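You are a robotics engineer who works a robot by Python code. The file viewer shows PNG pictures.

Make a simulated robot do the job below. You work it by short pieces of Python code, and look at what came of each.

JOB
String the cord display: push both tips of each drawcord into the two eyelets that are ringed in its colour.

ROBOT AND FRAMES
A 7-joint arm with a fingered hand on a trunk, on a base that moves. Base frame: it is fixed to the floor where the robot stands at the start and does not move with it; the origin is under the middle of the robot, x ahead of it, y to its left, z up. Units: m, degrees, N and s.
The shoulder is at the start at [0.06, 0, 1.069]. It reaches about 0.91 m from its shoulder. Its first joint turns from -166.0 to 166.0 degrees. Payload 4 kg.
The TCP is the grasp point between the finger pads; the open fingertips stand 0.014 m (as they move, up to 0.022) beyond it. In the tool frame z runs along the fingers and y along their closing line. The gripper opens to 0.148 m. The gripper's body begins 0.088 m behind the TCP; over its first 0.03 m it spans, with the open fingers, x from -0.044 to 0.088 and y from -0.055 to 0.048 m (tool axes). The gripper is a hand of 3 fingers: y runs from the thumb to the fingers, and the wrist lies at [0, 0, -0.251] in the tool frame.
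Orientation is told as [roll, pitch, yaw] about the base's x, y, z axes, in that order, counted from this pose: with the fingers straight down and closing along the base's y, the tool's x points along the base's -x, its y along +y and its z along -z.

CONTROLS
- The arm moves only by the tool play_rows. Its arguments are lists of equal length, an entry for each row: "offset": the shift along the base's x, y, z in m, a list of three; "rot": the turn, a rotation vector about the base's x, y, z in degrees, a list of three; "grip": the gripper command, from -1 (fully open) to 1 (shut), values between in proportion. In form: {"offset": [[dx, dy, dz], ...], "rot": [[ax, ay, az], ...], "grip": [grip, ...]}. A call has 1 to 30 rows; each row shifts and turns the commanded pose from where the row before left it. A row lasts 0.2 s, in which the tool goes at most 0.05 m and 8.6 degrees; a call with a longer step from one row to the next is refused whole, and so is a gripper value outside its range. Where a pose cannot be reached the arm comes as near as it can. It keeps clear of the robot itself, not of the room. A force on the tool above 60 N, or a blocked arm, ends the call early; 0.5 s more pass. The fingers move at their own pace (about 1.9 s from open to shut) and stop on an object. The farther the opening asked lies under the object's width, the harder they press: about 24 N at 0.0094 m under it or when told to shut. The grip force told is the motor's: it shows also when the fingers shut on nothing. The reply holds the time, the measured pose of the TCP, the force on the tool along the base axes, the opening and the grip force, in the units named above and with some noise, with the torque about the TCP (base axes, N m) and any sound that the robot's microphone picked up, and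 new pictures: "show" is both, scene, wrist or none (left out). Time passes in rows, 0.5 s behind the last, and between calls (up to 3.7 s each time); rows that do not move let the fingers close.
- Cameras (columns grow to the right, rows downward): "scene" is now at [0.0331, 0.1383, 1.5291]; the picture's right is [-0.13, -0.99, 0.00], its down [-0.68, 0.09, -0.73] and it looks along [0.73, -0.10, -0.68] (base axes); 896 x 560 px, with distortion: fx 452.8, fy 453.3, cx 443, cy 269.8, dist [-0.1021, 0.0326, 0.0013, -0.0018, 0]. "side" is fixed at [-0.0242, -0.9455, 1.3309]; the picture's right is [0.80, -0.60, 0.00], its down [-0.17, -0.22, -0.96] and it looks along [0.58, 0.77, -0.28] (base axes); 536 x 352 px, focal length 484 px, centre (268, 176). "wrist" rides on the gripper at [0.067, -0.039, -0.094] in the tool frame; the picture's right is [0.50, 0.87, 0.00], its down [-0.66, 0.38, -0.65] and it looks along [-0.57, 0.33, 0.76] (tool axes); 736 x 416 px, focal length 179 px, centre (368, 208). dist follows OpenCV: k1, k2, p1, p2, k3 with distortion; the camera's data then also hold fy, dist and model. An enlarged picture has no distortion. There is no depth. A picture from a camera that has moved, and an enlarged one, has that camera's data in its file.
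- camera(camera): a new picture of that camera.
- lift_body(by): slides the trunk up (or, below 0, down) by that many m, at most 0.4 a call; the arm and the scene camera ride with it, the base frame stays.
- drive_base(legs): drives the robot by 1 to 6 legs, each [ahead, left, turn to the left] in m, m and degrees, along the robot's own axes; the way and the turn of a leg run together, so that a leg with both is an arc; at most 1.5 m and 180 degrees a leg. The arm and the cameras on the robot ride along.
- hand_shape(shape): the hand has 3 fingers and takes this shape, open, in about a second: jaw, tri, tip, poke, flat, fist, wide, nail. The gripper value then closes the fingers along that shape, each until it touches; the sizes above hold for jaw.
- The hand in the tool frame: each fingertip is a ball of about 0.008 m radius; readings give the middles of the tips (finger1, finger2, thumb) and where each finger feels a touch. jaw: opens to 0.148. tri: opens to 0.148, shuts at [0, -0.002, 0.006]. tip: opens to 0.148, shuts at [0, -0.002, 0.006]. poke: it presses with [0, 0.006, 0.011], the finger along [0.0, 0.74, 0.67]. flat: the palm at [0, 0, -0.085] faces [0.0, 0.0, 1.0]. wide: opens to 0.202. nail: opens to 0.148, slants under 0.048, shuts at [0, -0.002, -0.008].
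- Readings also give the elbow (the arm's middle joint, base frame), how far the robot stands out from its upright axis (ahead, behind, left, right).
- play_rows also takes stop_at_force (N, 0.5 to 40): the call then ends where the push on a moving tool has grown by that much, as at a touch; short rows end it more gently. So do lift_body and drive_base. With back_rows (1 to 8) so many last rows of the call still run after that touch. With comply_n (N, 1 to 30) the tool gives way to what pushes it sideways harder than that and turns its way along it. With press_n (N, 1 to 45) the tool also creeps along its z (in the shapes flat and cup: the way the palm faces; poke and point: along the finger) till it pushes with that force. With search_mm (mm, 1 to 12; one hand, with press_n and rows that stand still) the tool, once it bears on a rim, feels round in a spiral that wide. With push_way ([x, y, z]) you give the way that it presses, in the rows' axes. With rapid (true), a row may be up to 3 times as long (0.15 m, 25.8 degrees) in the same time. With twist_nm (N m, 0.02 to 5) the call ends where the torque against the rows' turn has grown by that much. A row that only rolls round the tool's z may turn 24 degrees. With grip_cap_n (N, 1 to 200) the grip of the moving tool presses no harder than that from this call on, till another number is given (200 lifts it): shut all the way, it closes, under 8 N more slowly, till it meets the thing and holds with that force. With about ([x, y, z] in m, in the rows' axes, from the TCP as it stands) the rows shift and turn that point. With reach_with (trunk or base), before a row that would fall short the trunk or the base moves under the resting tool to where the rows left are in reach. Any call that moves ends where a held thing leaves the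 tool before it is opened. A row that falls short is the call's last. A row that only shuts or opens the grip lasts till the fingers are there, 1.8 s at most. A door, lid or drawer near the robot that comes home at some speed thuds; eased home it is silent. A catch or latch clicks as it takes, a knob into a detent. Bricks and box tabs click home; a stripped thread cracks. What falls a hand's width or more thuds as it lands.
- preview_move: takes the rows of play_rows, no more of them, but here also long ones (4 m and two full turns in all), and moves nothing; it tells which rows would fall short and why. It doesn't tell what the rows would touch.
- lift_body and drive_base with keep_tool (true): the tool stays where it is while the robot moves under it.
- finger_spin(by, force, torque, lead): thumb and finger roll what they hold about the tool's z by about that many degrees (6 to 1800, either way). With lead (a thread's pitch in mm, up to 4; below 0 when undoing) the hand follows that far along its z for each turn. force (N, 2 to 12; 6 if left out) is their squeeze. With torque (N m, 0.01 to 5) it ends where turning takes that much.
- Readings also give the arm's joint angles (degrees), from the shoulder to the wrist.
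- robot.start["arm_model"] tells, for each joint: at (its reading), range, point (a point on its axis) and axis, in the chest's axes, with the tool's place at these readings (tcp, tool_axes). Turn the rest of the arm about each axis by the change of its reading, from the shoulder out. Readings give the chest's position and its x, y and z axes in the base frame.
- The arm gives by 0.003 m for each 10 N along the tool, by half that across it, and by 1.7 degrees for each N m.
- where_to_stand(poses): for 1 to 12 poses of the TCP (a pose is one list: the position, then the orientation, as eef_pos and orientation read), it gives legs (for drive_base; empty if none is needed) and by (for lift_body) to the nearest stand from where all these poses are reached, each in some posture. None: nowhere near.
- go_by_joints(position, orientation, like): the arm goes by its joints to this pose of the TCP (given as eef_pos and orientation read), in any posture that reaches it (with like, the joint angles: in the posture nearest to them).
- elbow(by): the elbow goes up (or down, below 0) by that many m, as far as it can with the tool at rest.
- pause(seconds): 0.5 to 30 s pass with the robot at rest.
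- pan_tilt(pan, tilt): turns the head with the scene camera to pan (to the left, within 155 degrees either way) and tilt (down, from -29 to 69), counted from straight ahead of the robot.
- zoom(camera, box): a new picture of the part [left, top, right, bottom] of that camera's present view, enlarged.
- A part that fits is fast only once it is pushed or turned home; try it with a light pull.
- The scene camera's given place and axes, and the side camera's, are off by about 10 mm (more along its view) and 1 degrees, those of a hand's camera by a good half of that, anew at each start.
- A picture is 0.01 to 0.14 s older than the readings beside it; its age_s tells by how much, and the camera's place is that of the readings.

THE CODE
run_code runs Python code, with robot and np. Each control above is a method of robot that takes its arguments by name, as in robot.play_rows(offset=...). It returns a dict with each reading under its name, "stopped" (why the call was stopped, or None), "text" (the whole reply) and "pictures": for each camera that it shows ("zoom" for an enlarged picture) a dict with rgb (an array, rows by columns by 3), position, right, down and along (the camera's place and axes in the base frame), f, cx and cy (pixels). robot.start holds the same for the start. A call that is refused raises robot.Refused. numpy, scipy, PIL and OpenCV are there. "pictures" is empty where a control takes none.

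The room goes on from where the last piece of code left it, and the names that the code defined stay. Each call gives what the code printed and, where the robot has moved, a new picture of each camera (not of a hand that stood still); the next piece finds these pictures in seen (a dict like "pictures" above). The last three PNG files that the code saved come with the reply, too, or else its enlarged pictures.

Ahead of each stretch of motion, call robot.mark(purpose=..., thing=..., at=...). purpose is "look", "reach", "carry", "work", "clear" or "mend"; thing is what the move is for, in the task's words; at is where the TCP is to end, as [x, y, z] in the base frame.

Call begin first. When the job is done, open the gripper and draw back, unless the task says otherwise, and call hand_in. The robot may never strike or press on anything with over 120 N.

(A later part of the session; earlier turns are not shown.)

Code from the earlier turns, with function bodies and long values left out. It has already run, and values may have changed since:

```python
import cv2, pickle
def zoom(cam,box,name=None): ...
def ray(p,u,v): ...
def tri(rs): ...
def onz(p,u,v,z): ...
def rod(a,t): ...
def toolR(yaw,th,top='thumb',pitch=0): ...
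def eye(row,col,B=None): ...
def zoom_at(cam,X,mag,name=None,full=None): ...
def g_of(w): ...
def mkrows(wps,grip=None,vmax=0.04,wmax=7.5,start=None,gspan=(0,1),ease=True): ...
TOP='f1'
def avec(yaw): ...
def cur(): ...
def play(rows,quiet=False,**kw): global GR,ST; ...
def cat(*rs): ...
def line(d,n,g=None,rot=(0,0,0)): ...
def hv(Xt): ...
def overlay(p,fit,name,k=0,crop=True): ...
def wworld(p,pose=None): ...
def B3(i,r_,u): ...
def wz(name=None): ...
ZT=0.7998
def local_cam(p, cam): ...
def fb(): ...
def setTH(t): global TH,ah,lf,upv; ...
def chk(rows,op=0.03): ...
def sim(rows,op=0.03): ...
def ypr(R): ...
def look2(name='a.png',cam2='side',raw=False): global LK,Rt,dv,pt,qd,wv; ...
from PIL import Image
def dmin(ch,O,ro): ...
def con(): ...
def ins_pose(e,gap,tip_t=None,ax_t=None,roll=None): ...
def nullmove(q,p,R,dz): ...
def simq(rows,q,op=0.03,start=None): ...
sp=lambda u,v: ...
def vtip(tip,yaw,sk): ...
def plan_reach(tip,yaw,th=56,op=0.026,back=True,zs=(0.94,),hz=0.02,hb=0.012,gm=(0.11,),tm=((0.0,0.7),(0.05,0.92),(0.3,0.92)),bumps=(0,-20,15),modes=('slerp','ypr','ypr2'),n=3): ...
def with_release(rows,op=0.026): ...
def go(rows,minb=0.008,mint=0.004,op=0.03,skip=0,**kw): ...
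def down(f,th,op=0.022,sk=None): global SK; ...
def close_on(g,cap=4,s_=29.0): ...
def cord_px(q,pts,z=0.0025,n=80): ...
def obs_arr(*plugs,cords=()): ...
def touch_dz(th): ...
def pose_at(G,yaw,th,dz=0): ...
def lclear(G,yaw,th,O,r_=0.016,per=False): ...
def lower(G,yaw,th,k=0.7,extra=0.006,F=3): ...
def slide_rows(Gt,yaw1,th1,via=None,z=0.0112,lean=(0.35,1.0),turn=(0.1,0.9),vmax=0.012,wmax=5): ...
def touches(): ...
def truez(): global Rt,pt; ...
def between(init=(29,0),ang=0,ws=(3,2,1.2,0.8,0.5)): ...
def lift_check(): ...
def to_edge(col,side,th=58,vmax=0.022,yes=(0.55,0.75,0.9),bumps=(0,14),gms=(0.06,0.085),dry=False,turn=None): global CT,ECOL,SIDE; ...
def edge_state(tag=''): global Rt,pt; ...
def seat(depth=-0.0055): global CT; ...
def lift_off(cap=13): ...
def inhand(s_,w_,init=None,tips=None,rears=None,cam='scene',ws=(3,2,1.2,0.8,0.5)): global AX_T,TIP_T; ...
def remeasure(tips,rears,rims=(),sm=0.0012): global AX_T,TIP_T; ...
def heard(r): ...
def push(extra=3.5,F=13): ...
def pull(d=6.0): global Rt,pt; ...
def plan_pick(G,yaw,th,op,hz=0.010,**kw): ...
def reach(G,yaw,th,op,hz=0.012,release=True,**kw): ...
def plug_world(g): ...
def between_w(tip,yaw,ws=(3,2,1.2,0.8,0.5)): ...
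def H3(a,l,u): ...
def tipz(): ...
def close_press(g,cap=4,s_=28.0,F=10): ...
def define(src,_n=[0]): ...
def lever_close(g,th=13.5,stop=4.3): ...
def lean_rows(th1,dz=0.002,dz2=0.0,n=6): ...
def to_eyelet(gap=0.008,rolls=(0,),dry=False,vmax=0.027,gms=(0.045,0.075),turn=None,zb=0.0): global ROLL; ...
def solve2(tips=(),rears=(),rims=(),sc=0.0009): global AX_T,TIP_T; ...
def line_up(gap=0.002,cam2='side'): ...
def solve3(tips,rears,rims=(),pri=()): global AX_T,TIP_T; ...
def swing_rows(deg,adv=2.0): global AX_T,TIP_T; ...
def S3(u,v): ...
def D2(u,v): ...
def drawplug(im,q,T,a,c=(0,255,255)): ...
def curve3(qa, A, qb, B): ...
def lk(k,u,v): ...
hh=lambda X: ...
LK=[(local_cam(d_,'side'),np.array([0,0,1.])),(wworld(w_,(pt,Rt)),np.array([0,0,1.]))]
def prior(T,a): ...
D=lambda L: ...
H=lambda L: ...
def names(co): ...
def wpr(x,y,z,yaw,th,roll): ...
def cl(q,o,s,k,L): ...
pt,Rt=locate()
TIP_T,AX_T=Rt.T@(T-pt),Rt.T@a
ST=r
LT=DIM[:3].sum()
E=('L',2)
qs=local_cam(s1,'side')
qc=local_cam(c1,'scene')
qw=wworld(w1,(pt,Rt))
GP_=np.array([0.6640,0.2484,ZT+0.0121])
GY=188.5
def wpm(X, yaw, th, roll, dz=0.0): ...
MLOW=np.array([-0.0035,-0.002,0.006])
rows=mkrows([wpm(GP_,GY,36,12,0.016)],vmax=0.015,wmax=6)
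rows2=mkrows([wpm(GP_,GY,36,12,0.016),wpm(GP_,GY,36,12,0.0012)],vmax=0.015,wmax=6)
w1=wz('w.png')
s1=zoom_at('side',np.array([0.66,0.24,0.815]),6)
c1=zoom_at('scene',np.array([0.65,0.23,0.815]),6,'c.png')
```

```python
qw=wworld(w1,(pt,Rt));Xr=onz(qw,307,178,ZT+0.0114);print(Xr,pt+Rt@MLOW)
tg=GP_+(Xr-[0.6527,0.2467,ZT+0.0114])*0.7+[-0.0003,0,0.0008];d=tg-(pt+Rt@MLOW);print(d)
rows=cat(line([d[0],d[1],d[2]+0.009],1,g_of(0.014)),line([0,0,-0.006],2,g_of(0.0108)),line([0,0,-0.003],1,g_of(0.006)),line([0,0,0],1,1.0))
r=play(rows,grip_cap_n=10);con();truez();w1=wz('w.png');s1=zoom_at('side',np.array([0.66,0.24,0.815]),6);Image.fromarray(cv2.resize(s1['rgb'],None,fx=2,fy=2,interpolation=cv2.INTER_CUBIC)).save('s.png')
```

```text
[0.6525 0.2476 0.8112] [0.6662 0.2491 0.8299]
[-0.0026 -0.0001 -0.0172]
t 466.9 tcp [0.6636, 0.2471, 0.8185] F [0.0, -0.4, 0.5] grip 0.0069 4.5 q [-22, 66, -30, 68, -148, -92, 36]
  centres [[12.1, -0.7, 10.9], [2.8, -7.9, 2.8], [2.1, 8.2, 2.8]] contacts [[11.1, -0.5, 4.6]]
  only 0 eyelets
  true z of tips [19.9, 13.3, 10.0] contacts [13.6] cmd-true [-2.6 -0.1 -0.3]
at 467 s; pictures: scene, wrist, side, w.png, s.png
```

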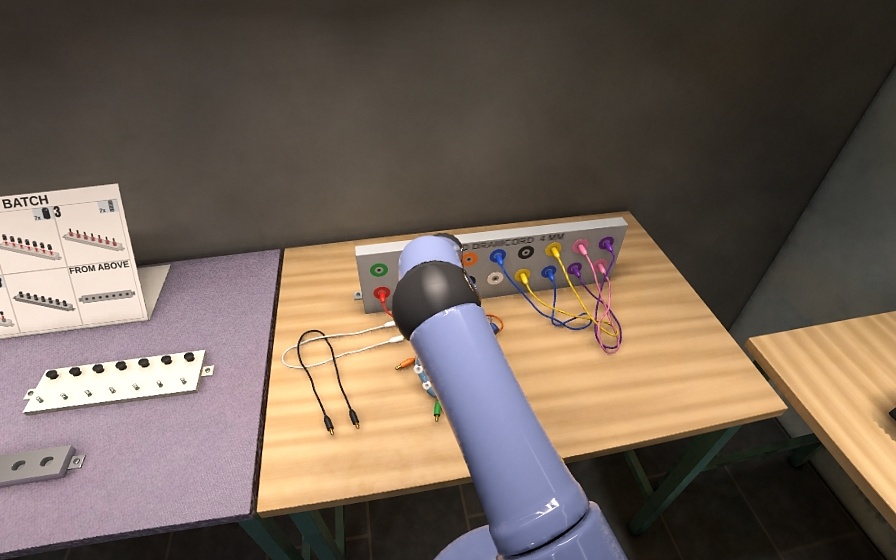

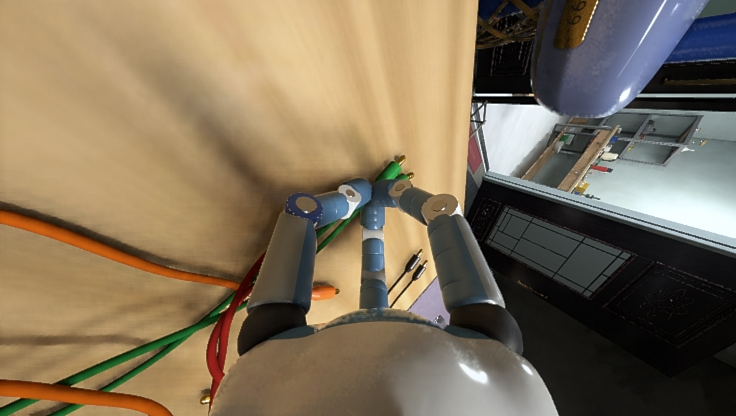

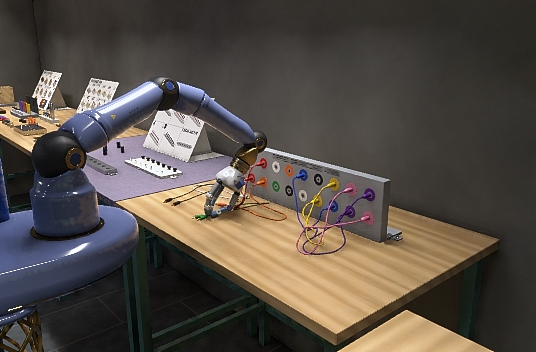

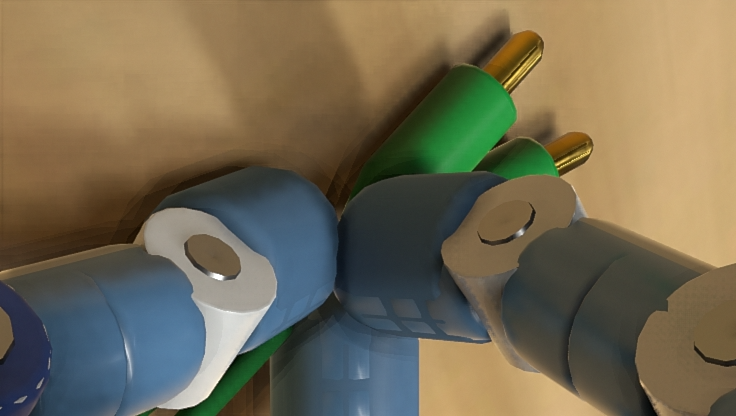

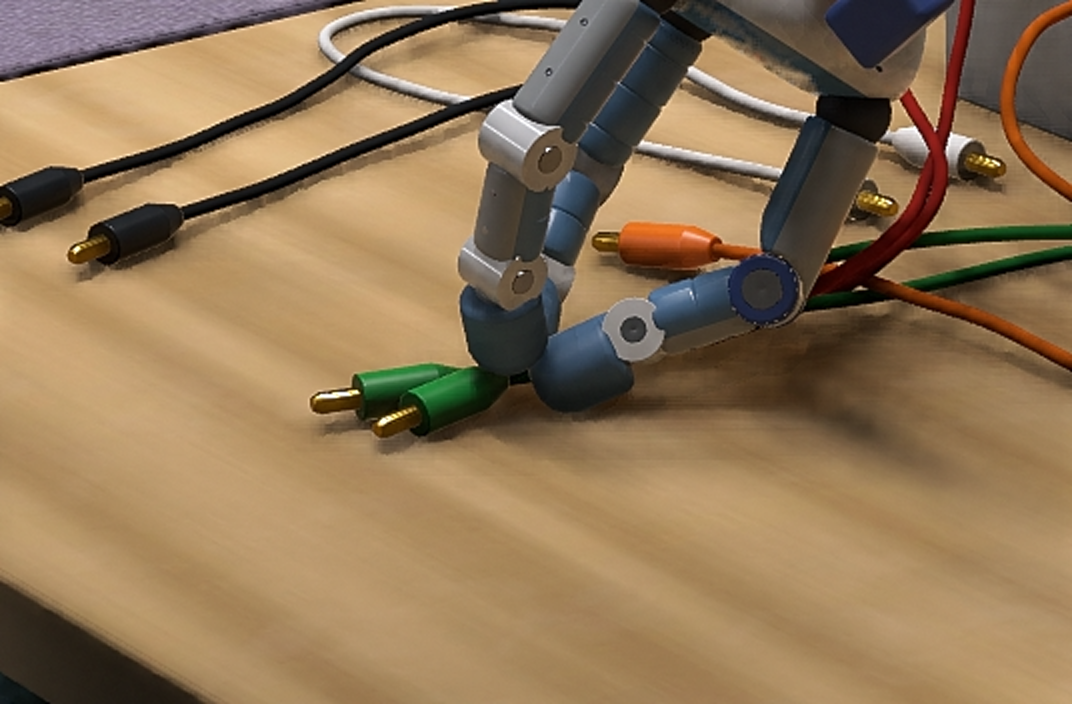

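```python
robot.mark(purpose='carry',thing='green drawcord tip',at=(cur()[0]+[0,0,0.02]).tolist())
r=play(cat(line([0,0,0],1,1.0),line([0,-0.002,0.006],2),line([0,-0.006,0.014],2)));con();truez();w1=wz('w.png');s1=zoom_at('side',np.array([0.66,0.24,0.815]),6);Image.fromarray(cv2.resize(s1['rgb'],None,fx=2,fy=2,interpolation=cv2.INTER_CUBIC)).save('s.png')
```

```text
t 468.5 tcp [0.6643, 0.2389, 0.8375] F [1.0, -0.7, 0.4] grip 0.0059 3.9 q [-22, 64, -31, 69, -149, -94, 35]
  centres [[12.0, 0.9, 9.8], [2.8, -7.9, 2.8], [2.1, 8.2, 2.8]] contacts []
  only 0 eyelets
  true z of tips [38.0, 32.9, 29.6] contacts [] cmd-true [-2.2 -0.1  0.1]
at 469 s; pictures: scene, wrist, side, w.png, s.png
```

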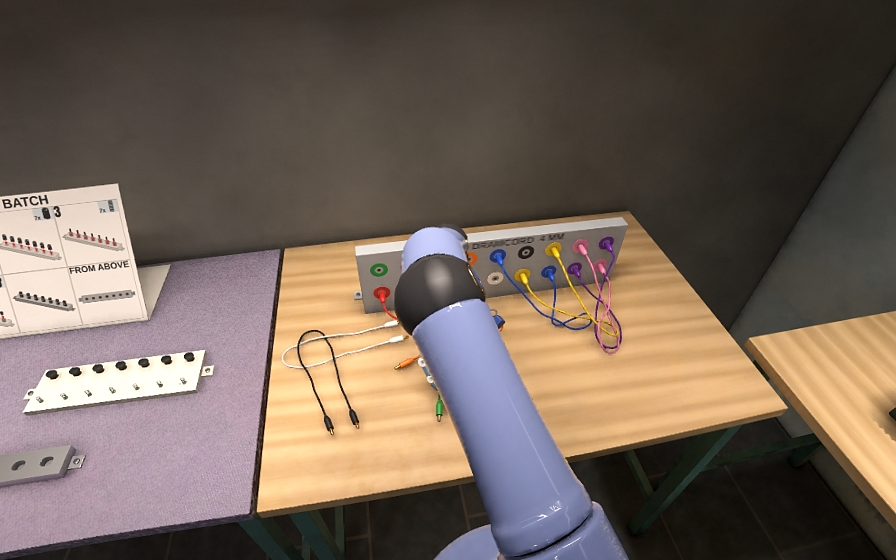

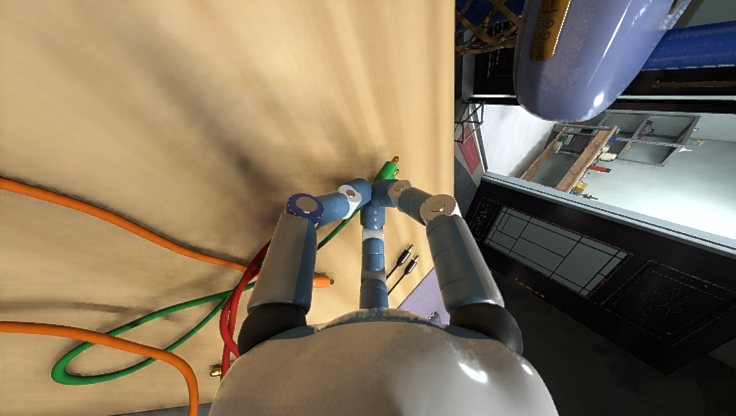

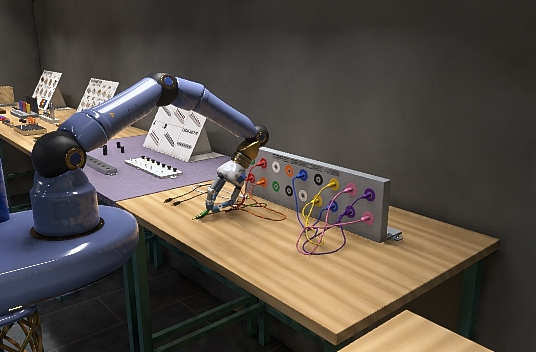

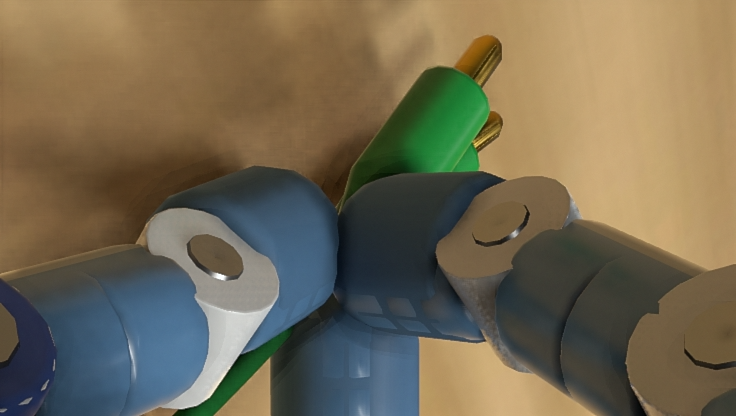

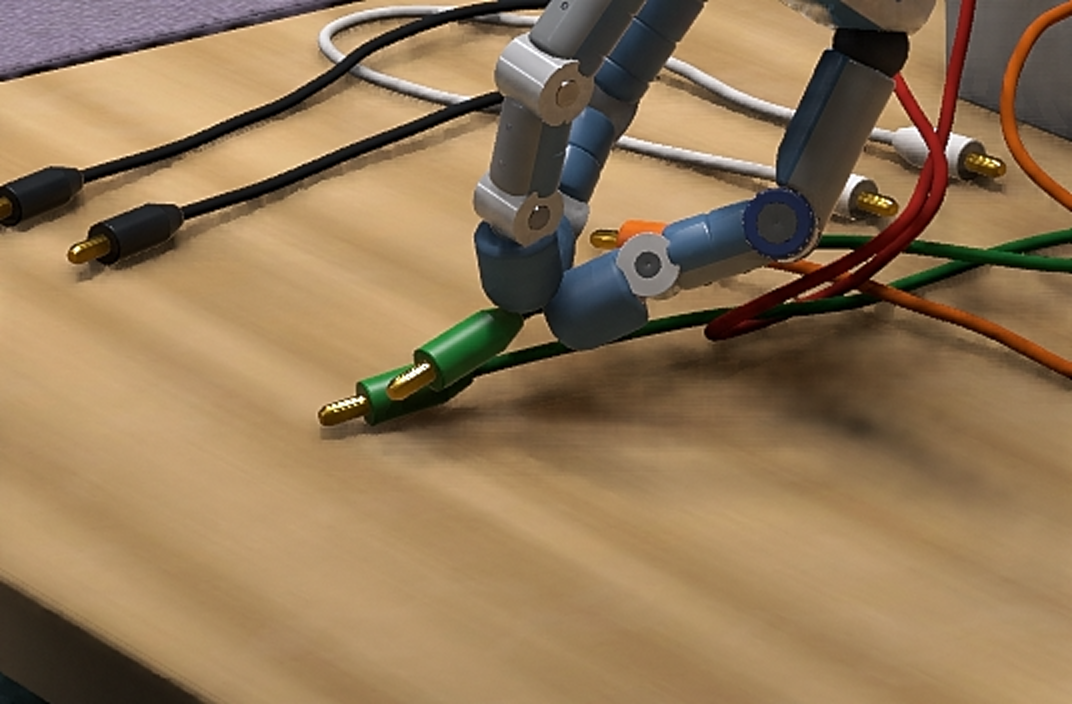

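```python
hand_fit(w1,s1,[(391/2,392/2),(494,38)]);print('off z',np.degrees(np.arccos(AX_T[2])),'out',np.linalg.norm(pt+Rt@TIP_T-midlow()))
print(ypr(ins_pose(E,0.012,roll=0)[1]),eye(*E))
W=[wpr(0.665,0.215,0.86,165,38,8),wpr(0.675,0.185,0.885,115,44,4),wp(0.705,0.175,0.89,65,52),wp(0.755,0.19,0.885,25,56)]
rows=carry_by(W,gap=0.012,roll=0,dry=True);print(sim(rows,0.01)[1][::3].round())
```

```text
click [279.5  27.8  42.3] e 0.1 [-0.9606  0.0491 -0.2737]
  hole-tip [279.2  28.5  42.8] axis [-0.9698  0.1252 -0.2093] in hand [ 51.8   0.8 -12.2] [12.7 -2.5 -4.3] 117 71
off z 42.789185723463866 out 0.0515404302714595
[-1.4418 11.3421 -0.9687] [0.8959 0.2239 0.8592]
  rows 27 board 0.039 table 0.025 ik True q6 21 margin 15 step 11 [-35.  44. -34. 115. -21. -21. 105.]
  tip gap [282 282 281 280 277 273 267 261 254 246 238 228 218 207 196 184 172 160 147 134 120 105  89  70  48  23  12]
[[ -22.   64.  -31.   69. -149.  -94.   35.]
 [ -19.   60.  -35.   74. -144.  -96.   46.]
 [ -14.   57.  -37.   79. -135.  -97.   58.]
 [ -11.   55.  -39.   86. -126.  -95.   69.]
 [  -9.   51.  -41.   95. -116.  -91.   79.]
 [  -8.   48.  -41.  106. -104.  -86.   86.]
 [ -10.   44.  -41.  117.  -88.  -77.   91.]
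 [ -16.   39.  -39.  128.  -65.  -65.   92.]
 [ -27.   38.  -36.  129.  -38.  -47.   96.]
 [ -35.   44.  -34.  115.  -21.  -21.  105.]]
at 469 s; pictures: a.png
```

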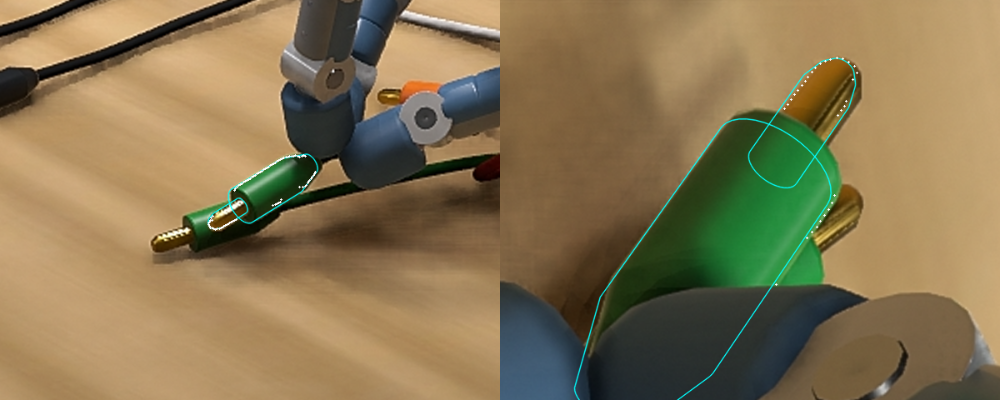

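```python
a_=Rt@TIP_T+pt-midlow();AX_T=Rt.T@a_/np.linalg.norm(a_)
carry_by(W,gap=0.015,roll=0,vmax=0.03);refit(name='/tmp/b.png')
s3=zoom('side',[200,165,320,243]);Image.fromarray(cv2.resize(s3['rgb'],None,fx=2,fy=2,interpolation=cv2.INTER_CUBIC)).save('s.png')
```

```text
rows 27 clear board 0.045 table 0.025 ik True min|q6| 34 end [-35, 46, -34, 119, -16, -34, 97]
t 475.1 tcp [0.8275, 0.2187, 0.8663] F [-0.1, -0.1, -0.6] grip 0.0035 4.6 q [-36, 46, -35, 119, -16, -34, 98]
  centres [[7.9, 0.2, 9.7], [3.2, -8.3, 3.3], [2.4, 6.6, 2.7]] contacts []
hole - tip [14.7  0.7 -0.8] axis [ 1.     -0.0023  0.0028] cmd-true [-0.3  0.5 -0.7]
  hole-tip [13.1  2.9 -4.7] axis [ 0.9907 -0.0882  0.1032] in hand [54.4  3.  -9. ] [15.3 -0.9 -1.3] 195 127
at 475 s; pictures: scene, wrist, side, a.png, b.png, s.png
```

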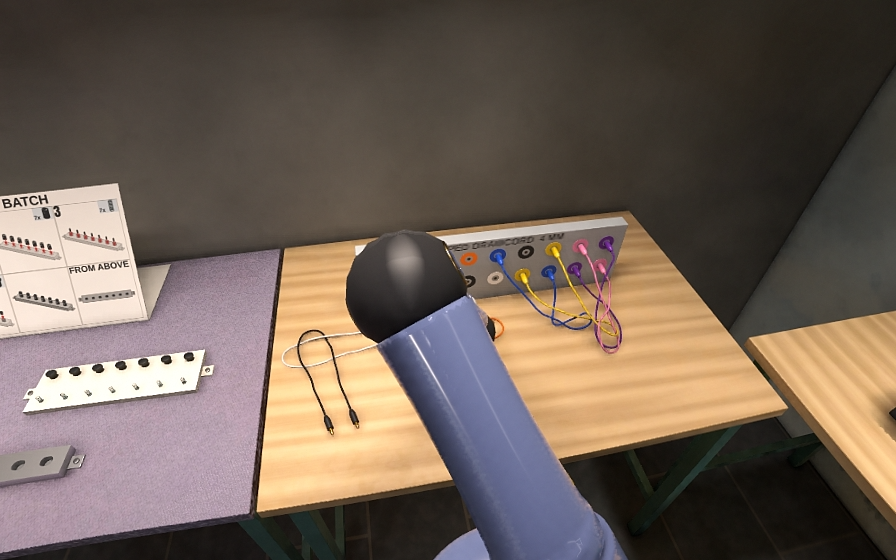

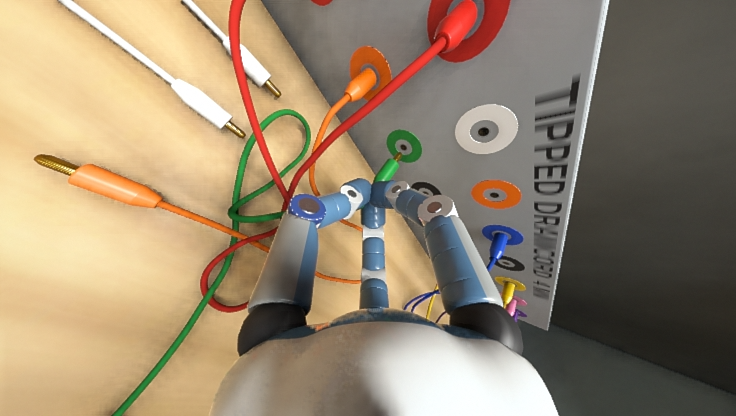

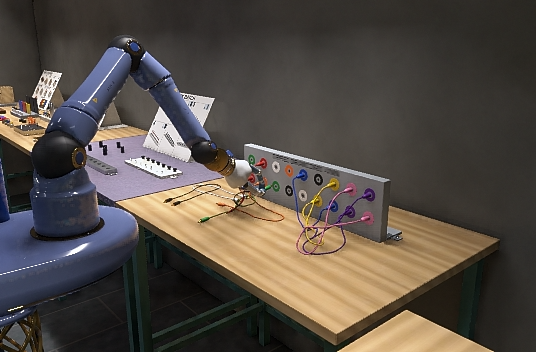

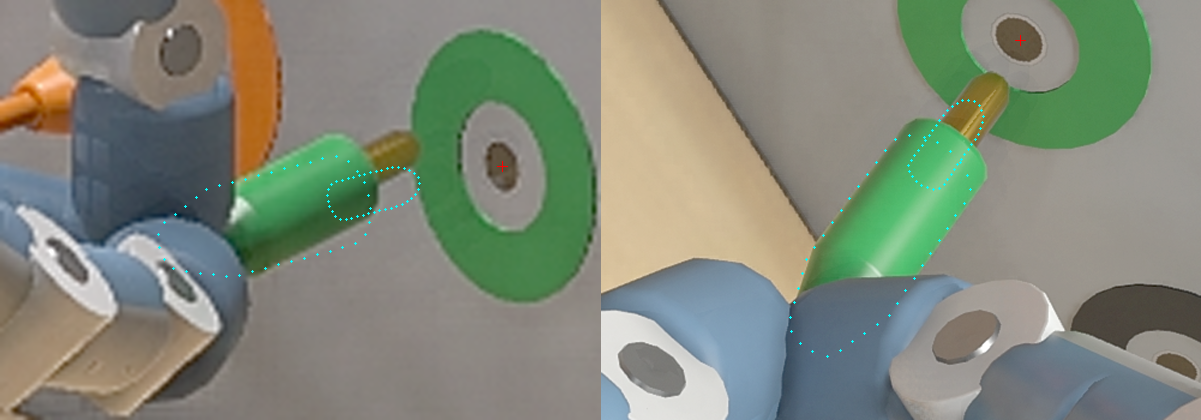

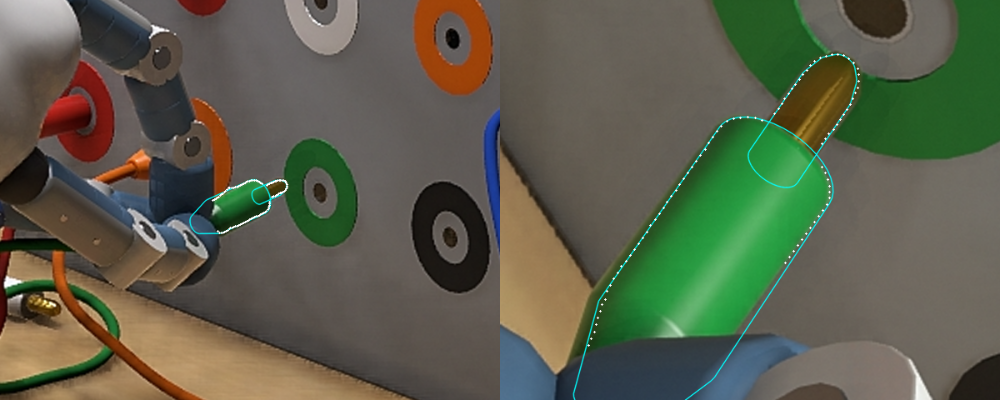

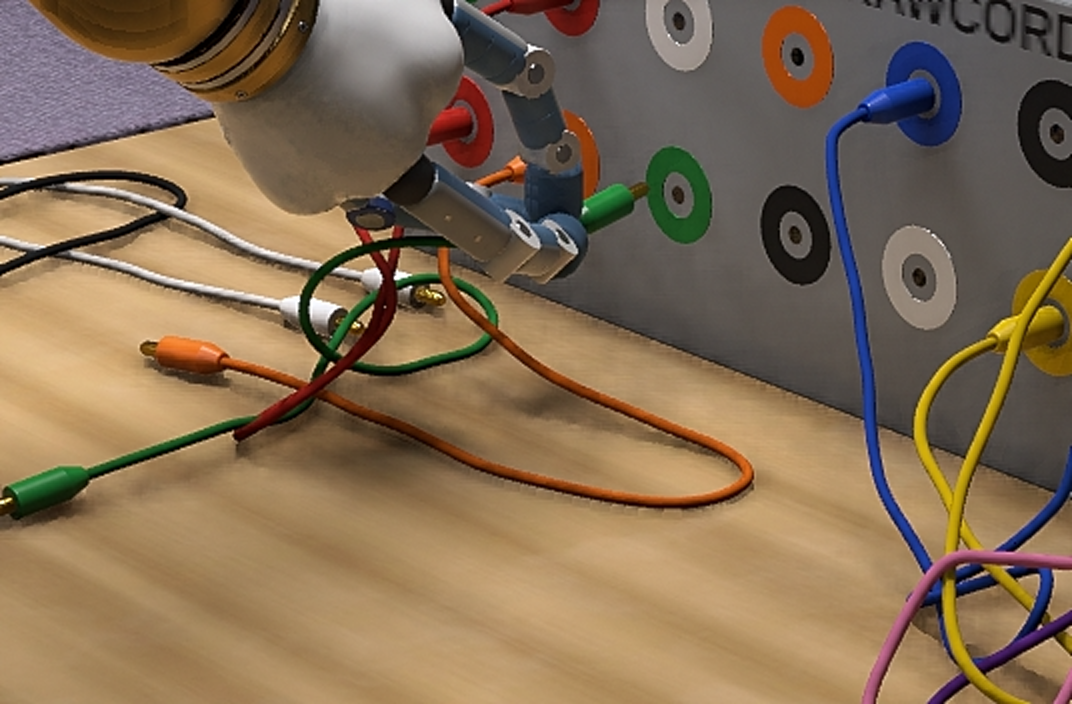

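```python
refit(ws=(2.5,2,1.5,1,0.6),sm=0.006,name='/tmp/c.png');line_up(0.003);refit(ws=(2,1.2,0.8,0.5),sm=0.006,name='/tmp/b.png')
```

```text
hole-tip [13.1  2.9 -4.7] axis [ 0.9906 -0.0882  0.1047] in hand [54.4  3.  -9. ] [15.3 -0.8 -1.4] 197 128
t 476.7 tcp [0.8396, 0.2213, 0.8686] F [0.2, 0.1, 0.1] grip 0.002 4.4 q [-33, 44, -31, 113, -18, -19, 102]
  centres [[8.9, -0.6, 9.2], [3.2, -8.3, 3.3], [3.6, 6.9, 2.5]] contacts []
hole - tip [ 2.2  0.  -0.2] axis [ 1.      0.0045 -0.0009] cmd-true [-1.1  0.8 -0.9]
  hole-tip [ 2.3 -0.7 -0.3] axis [ 1.      0.0076 -0.0005] in hand [54.4  2.3 -8.9] [15.3 -1.5 -1.3] 186 116
at 477 s; pictures: scene, wrist, side, c.png, a.png, b.png
```

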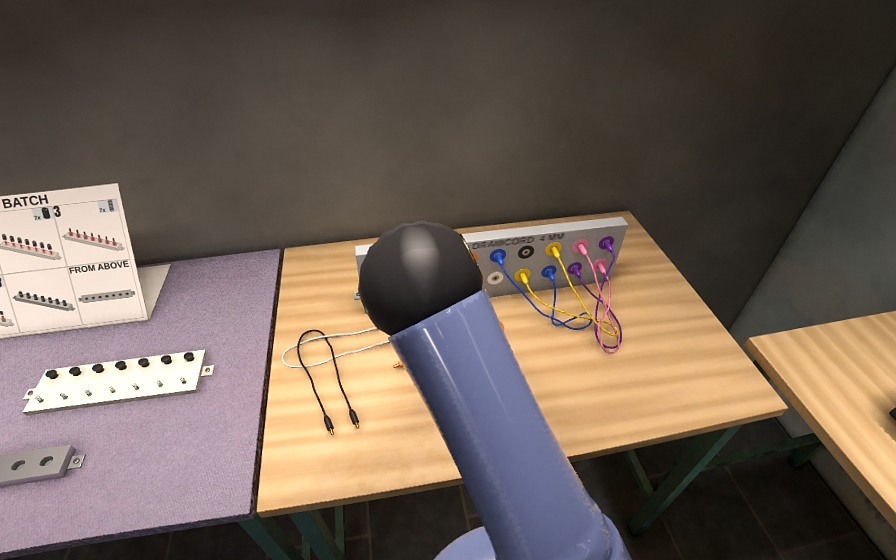

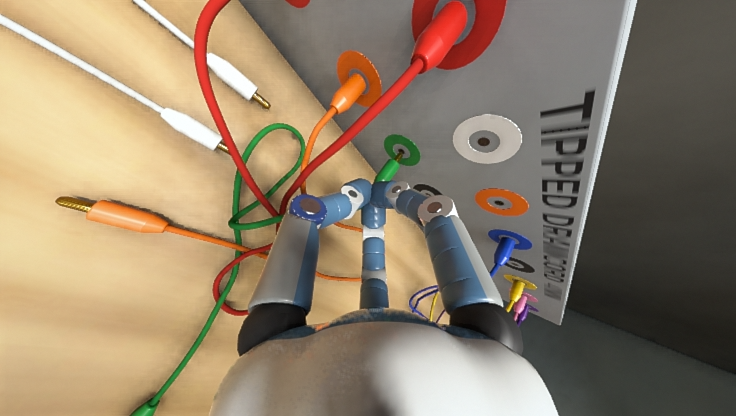

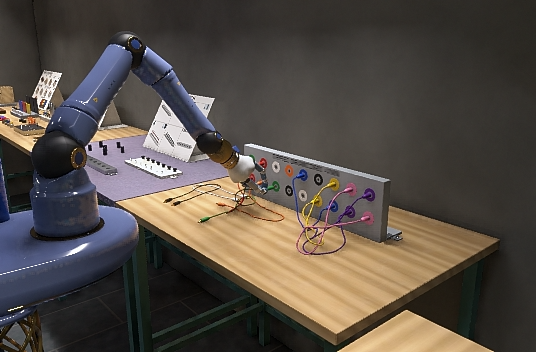

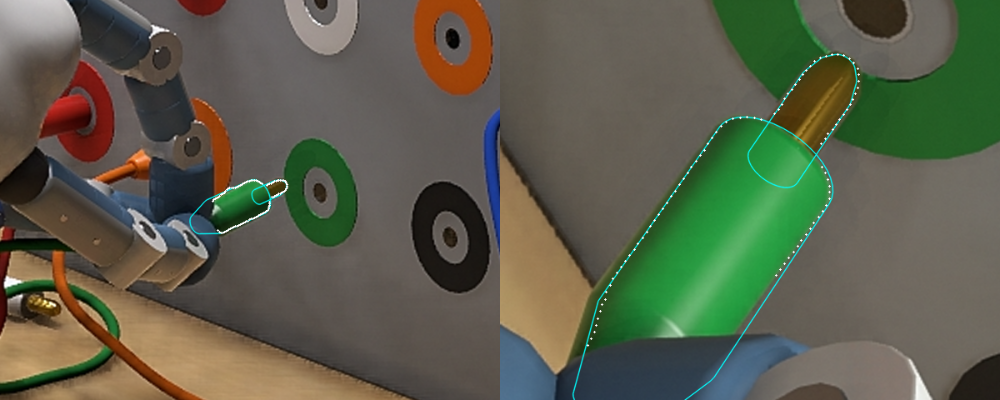

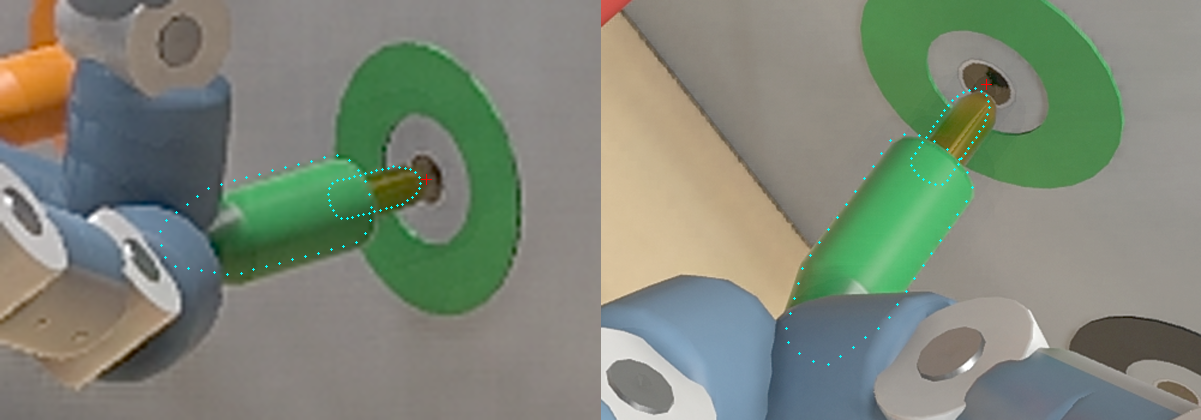

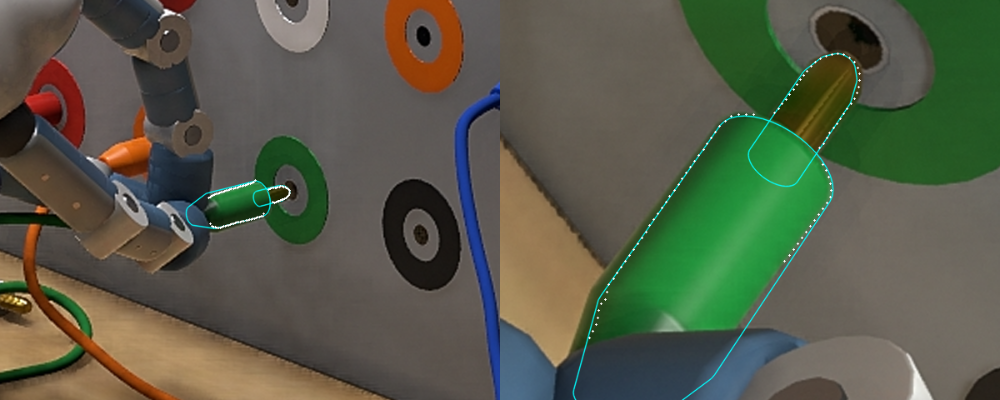

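```python
P=lkp(0,0,[(232,192),(285,175),(335,158),(358,165),(374,200),(372,234),(310,257),(240,282)])+lkp(0,1,[(380,174),(408,168),(421,183),(410,202),(385,210)])+lkp(1,0,[(800,265),(850,203),(897,141),(918,134),(972,180),(968,203),(938,247),(907,291),(786,312)])+lkp(1,1,[(940,125),(962,95),(982,87),(996,103),(985,130),(966,160)])
f=silfit(P,pt+Rt@TIP_T,Rt@AX_T,None,scale=True);print(hv(Rt.T@(f['T']-f['a']*LT-pt)),hv(Rt.T@(f['T']-f['a']*0.052-pt)),hv(Rt.T@(midlow()-pt)))
Image.fromarray(np.hstack([cv2.resize(overlay(LK[k][0],f,None,k),(500,400)) for k in(0,1)])).save('b.png')
```

```text
hole-tip [ 1.6 -0.5 -0.7] axis [ 0.9987 -0.0006  0.0503] hand [55.2  2.6 -8.5] off z 46.2 scale [ 0.026 -0.003] sd [0.2 0.2 0.2] res 1.5
[15.8 -1.5 -2.9] [ 3.9 -2.7 -1.3] [ 3.4 -0.7  2.9]
at 477 s; pictures: b.png
```

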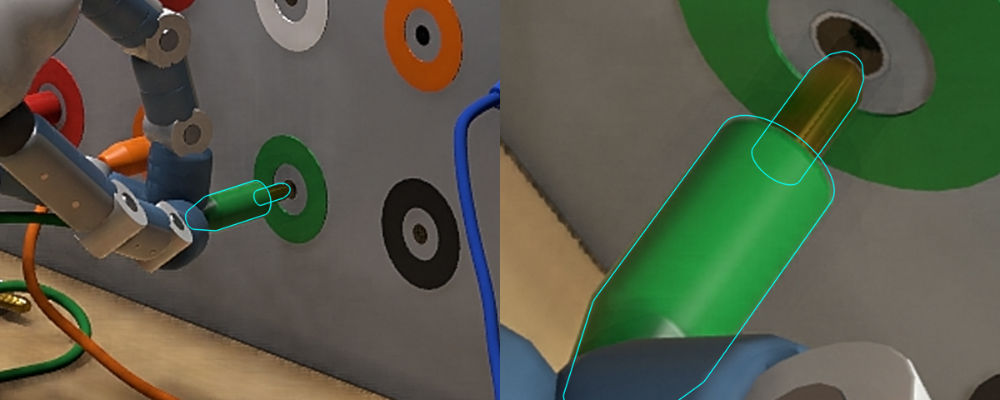

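```python
TIP_T,AX_T=Rt.T@(f['T']-pt),Rt.T@f['a']
r=play(cat(line(B3(0.7,-0.6,-0.5),1),line(B3(3,0,0),1),line(B3(4.6,0,0.9),2)),stop_at_force=5);con();print(fb(),heard(r));look2('a.png')
```

```text
t 478.0 tcp [0.847, 0.2221, 0.8693] F [-2.5, -0.7, 0.4] grip 0.0015 8.6 q [-32, 44, -30, 111, -19, -18, 102]
  centres [[8.6, 0.1, 8.1], [3.2, -8.3, 3.3], [3.6, 6.9, 2.5]] contacts []
[-2.5  0.5  0.4] []
hole - tip [-6.8 -0.8 -1.4] axis [0.9988 0.0005 0.048 ] cmd-true [-1.2 -0.  -1.2]
at 479 s; pictures: scene, wrist, side, a.png
```

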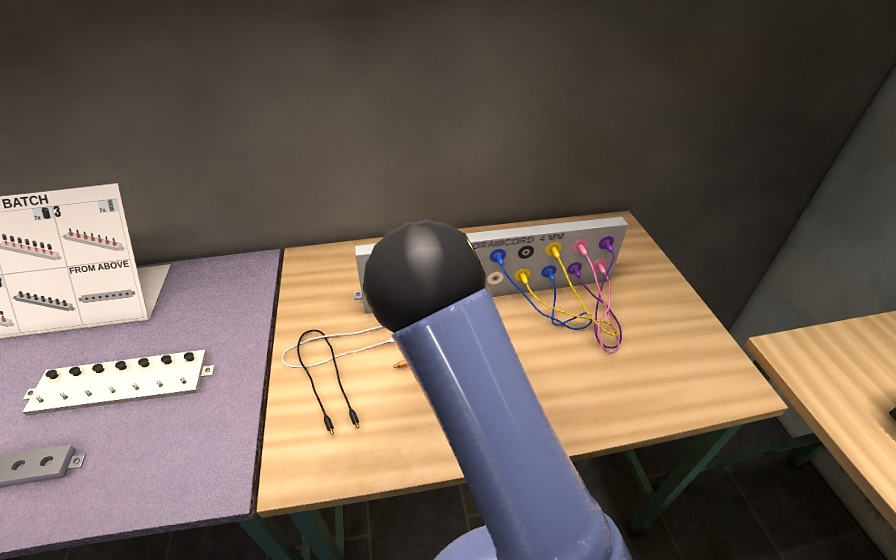

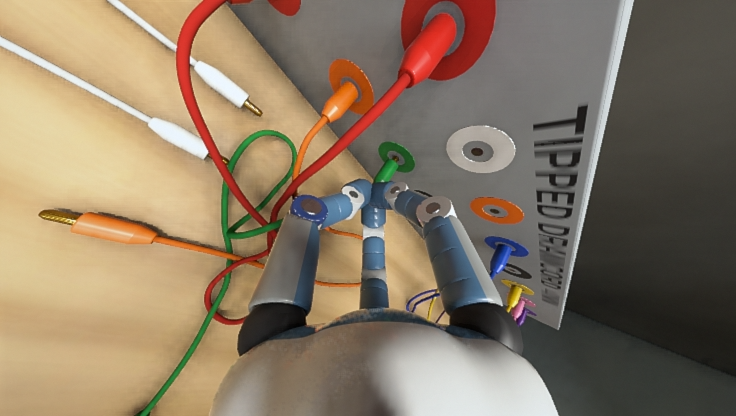

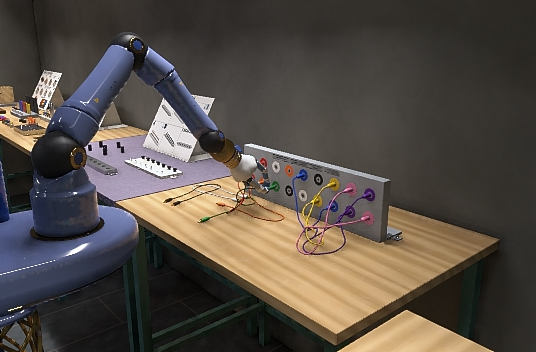

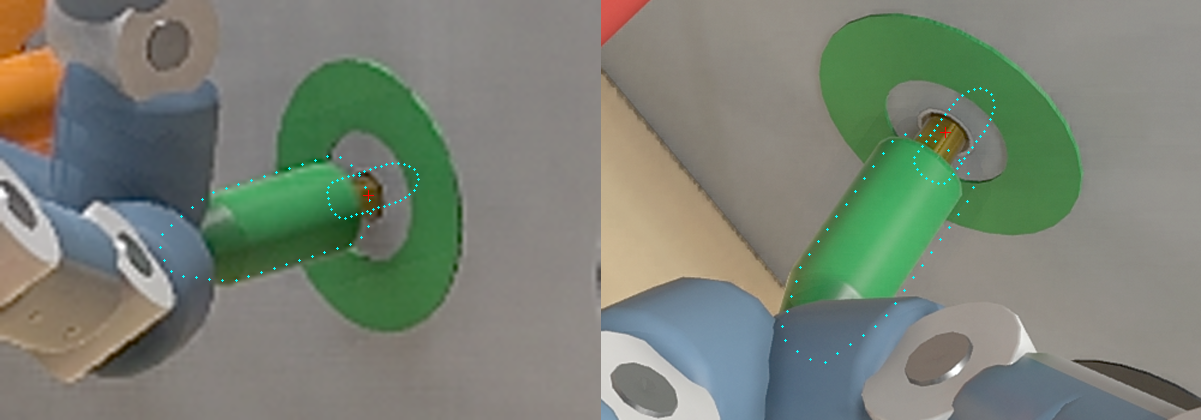

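```python
r=play(line(B3(6.6+4.5,-0.3,0),4),stop_at_force=11);con();print(fb(),r['stopped'],heard(r));look2('a.png')
```

```text
t 480.1 tcp [0.8566, 0.2235, 0.8684] F [-8.3, 0.3, 0.1] grip 0.0013 10.6 q [-31, 45, -29, 108, -20, -16, 103] heard: snap
  centres [[7.7, -0.7, 9.0], [3.2, -8.3, 3.3], [3.6, 6.9, 2.5]] contacts []
[-8.3 -0.8  0.1] None ['heard: snap']
hole - tip [-15.3  -0.3  -1.3] axis [0.9989 0.0001 0.0462] cmd-true [ 1.3  0.2 -1.3]
at 480 s; pictures: scene, wrist, side, a.png
```

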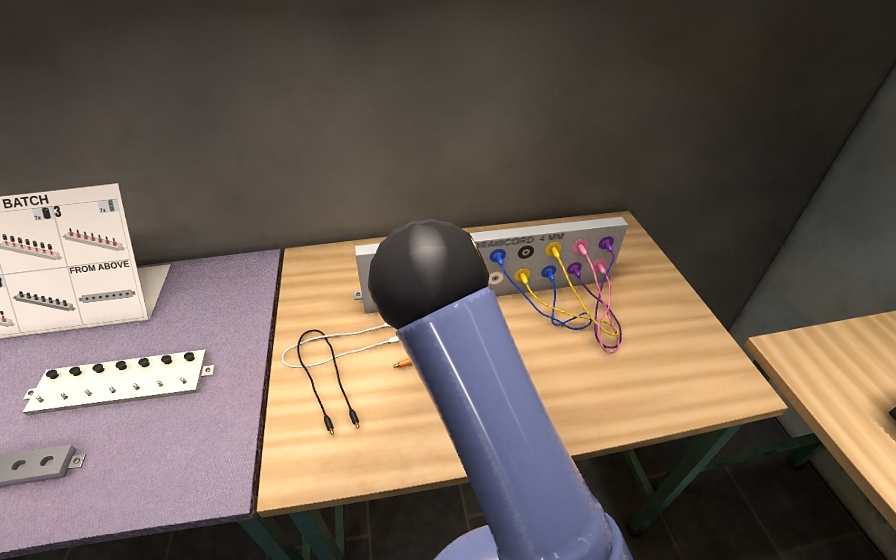

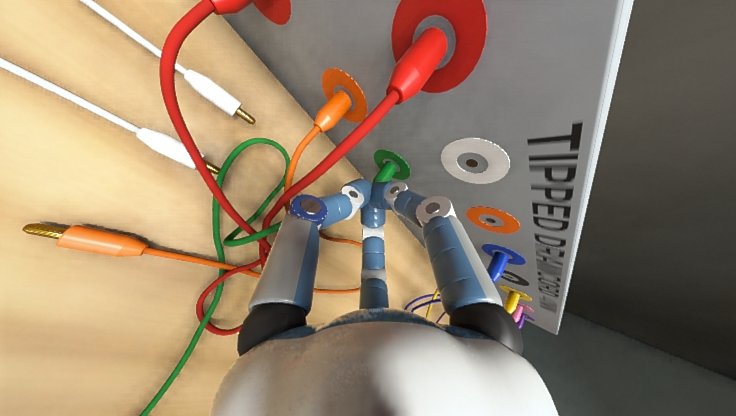

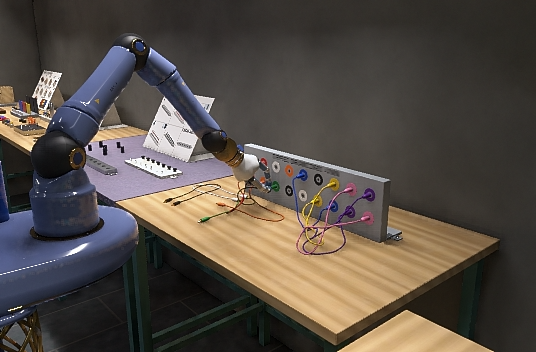

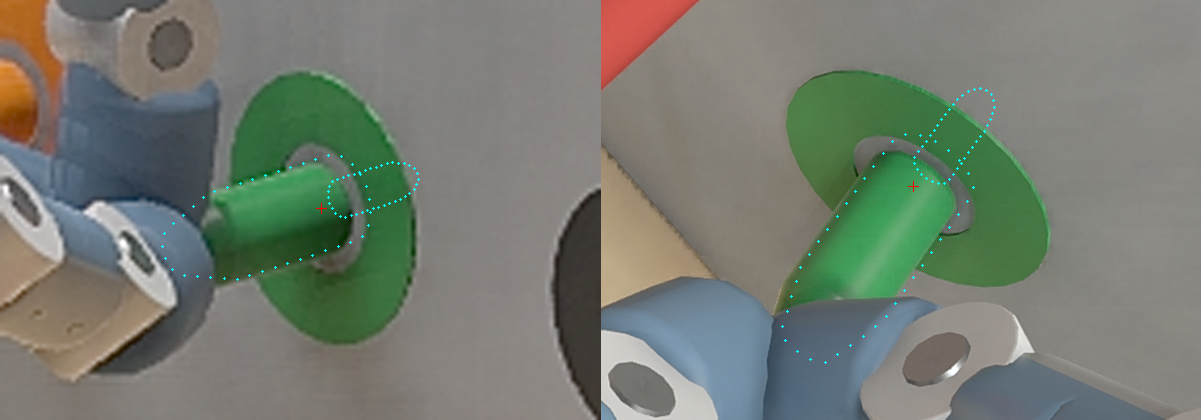

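```python
r=play(cat(line(B3(-8.5,0,0),2),line([0,0,0],1)));print(fb());look2('a.png')
s1=zoom_at('side',np.array([0.66,0.25,0.815]),6);Image.fromarray(cv2.resize(s1['rgb'],None,fx=2,fy=2,interpolation=cv2.INTER_CUBIC)).save('s.png');w1=zoom('wrist',[0,150,330,416],'w.png')
```

```text
t 481.2 tcp [0.8526, 0.2227, 0.867] F [1.7, 0.5, 1.8] grip 0.001 10.5 q [-31, 45, -29, 110, -19, -17, 102]
[ 1.7 -0.4  1.8]
hole - tip [-11.9  -0.2  -0.6] axis [ 0.9987 -0.0011  0.0514] cmd-true [-3.7  0.1 -0.3]
at 481 s; pictures: scene, wrist, side, a.png, s.png, w.png
```

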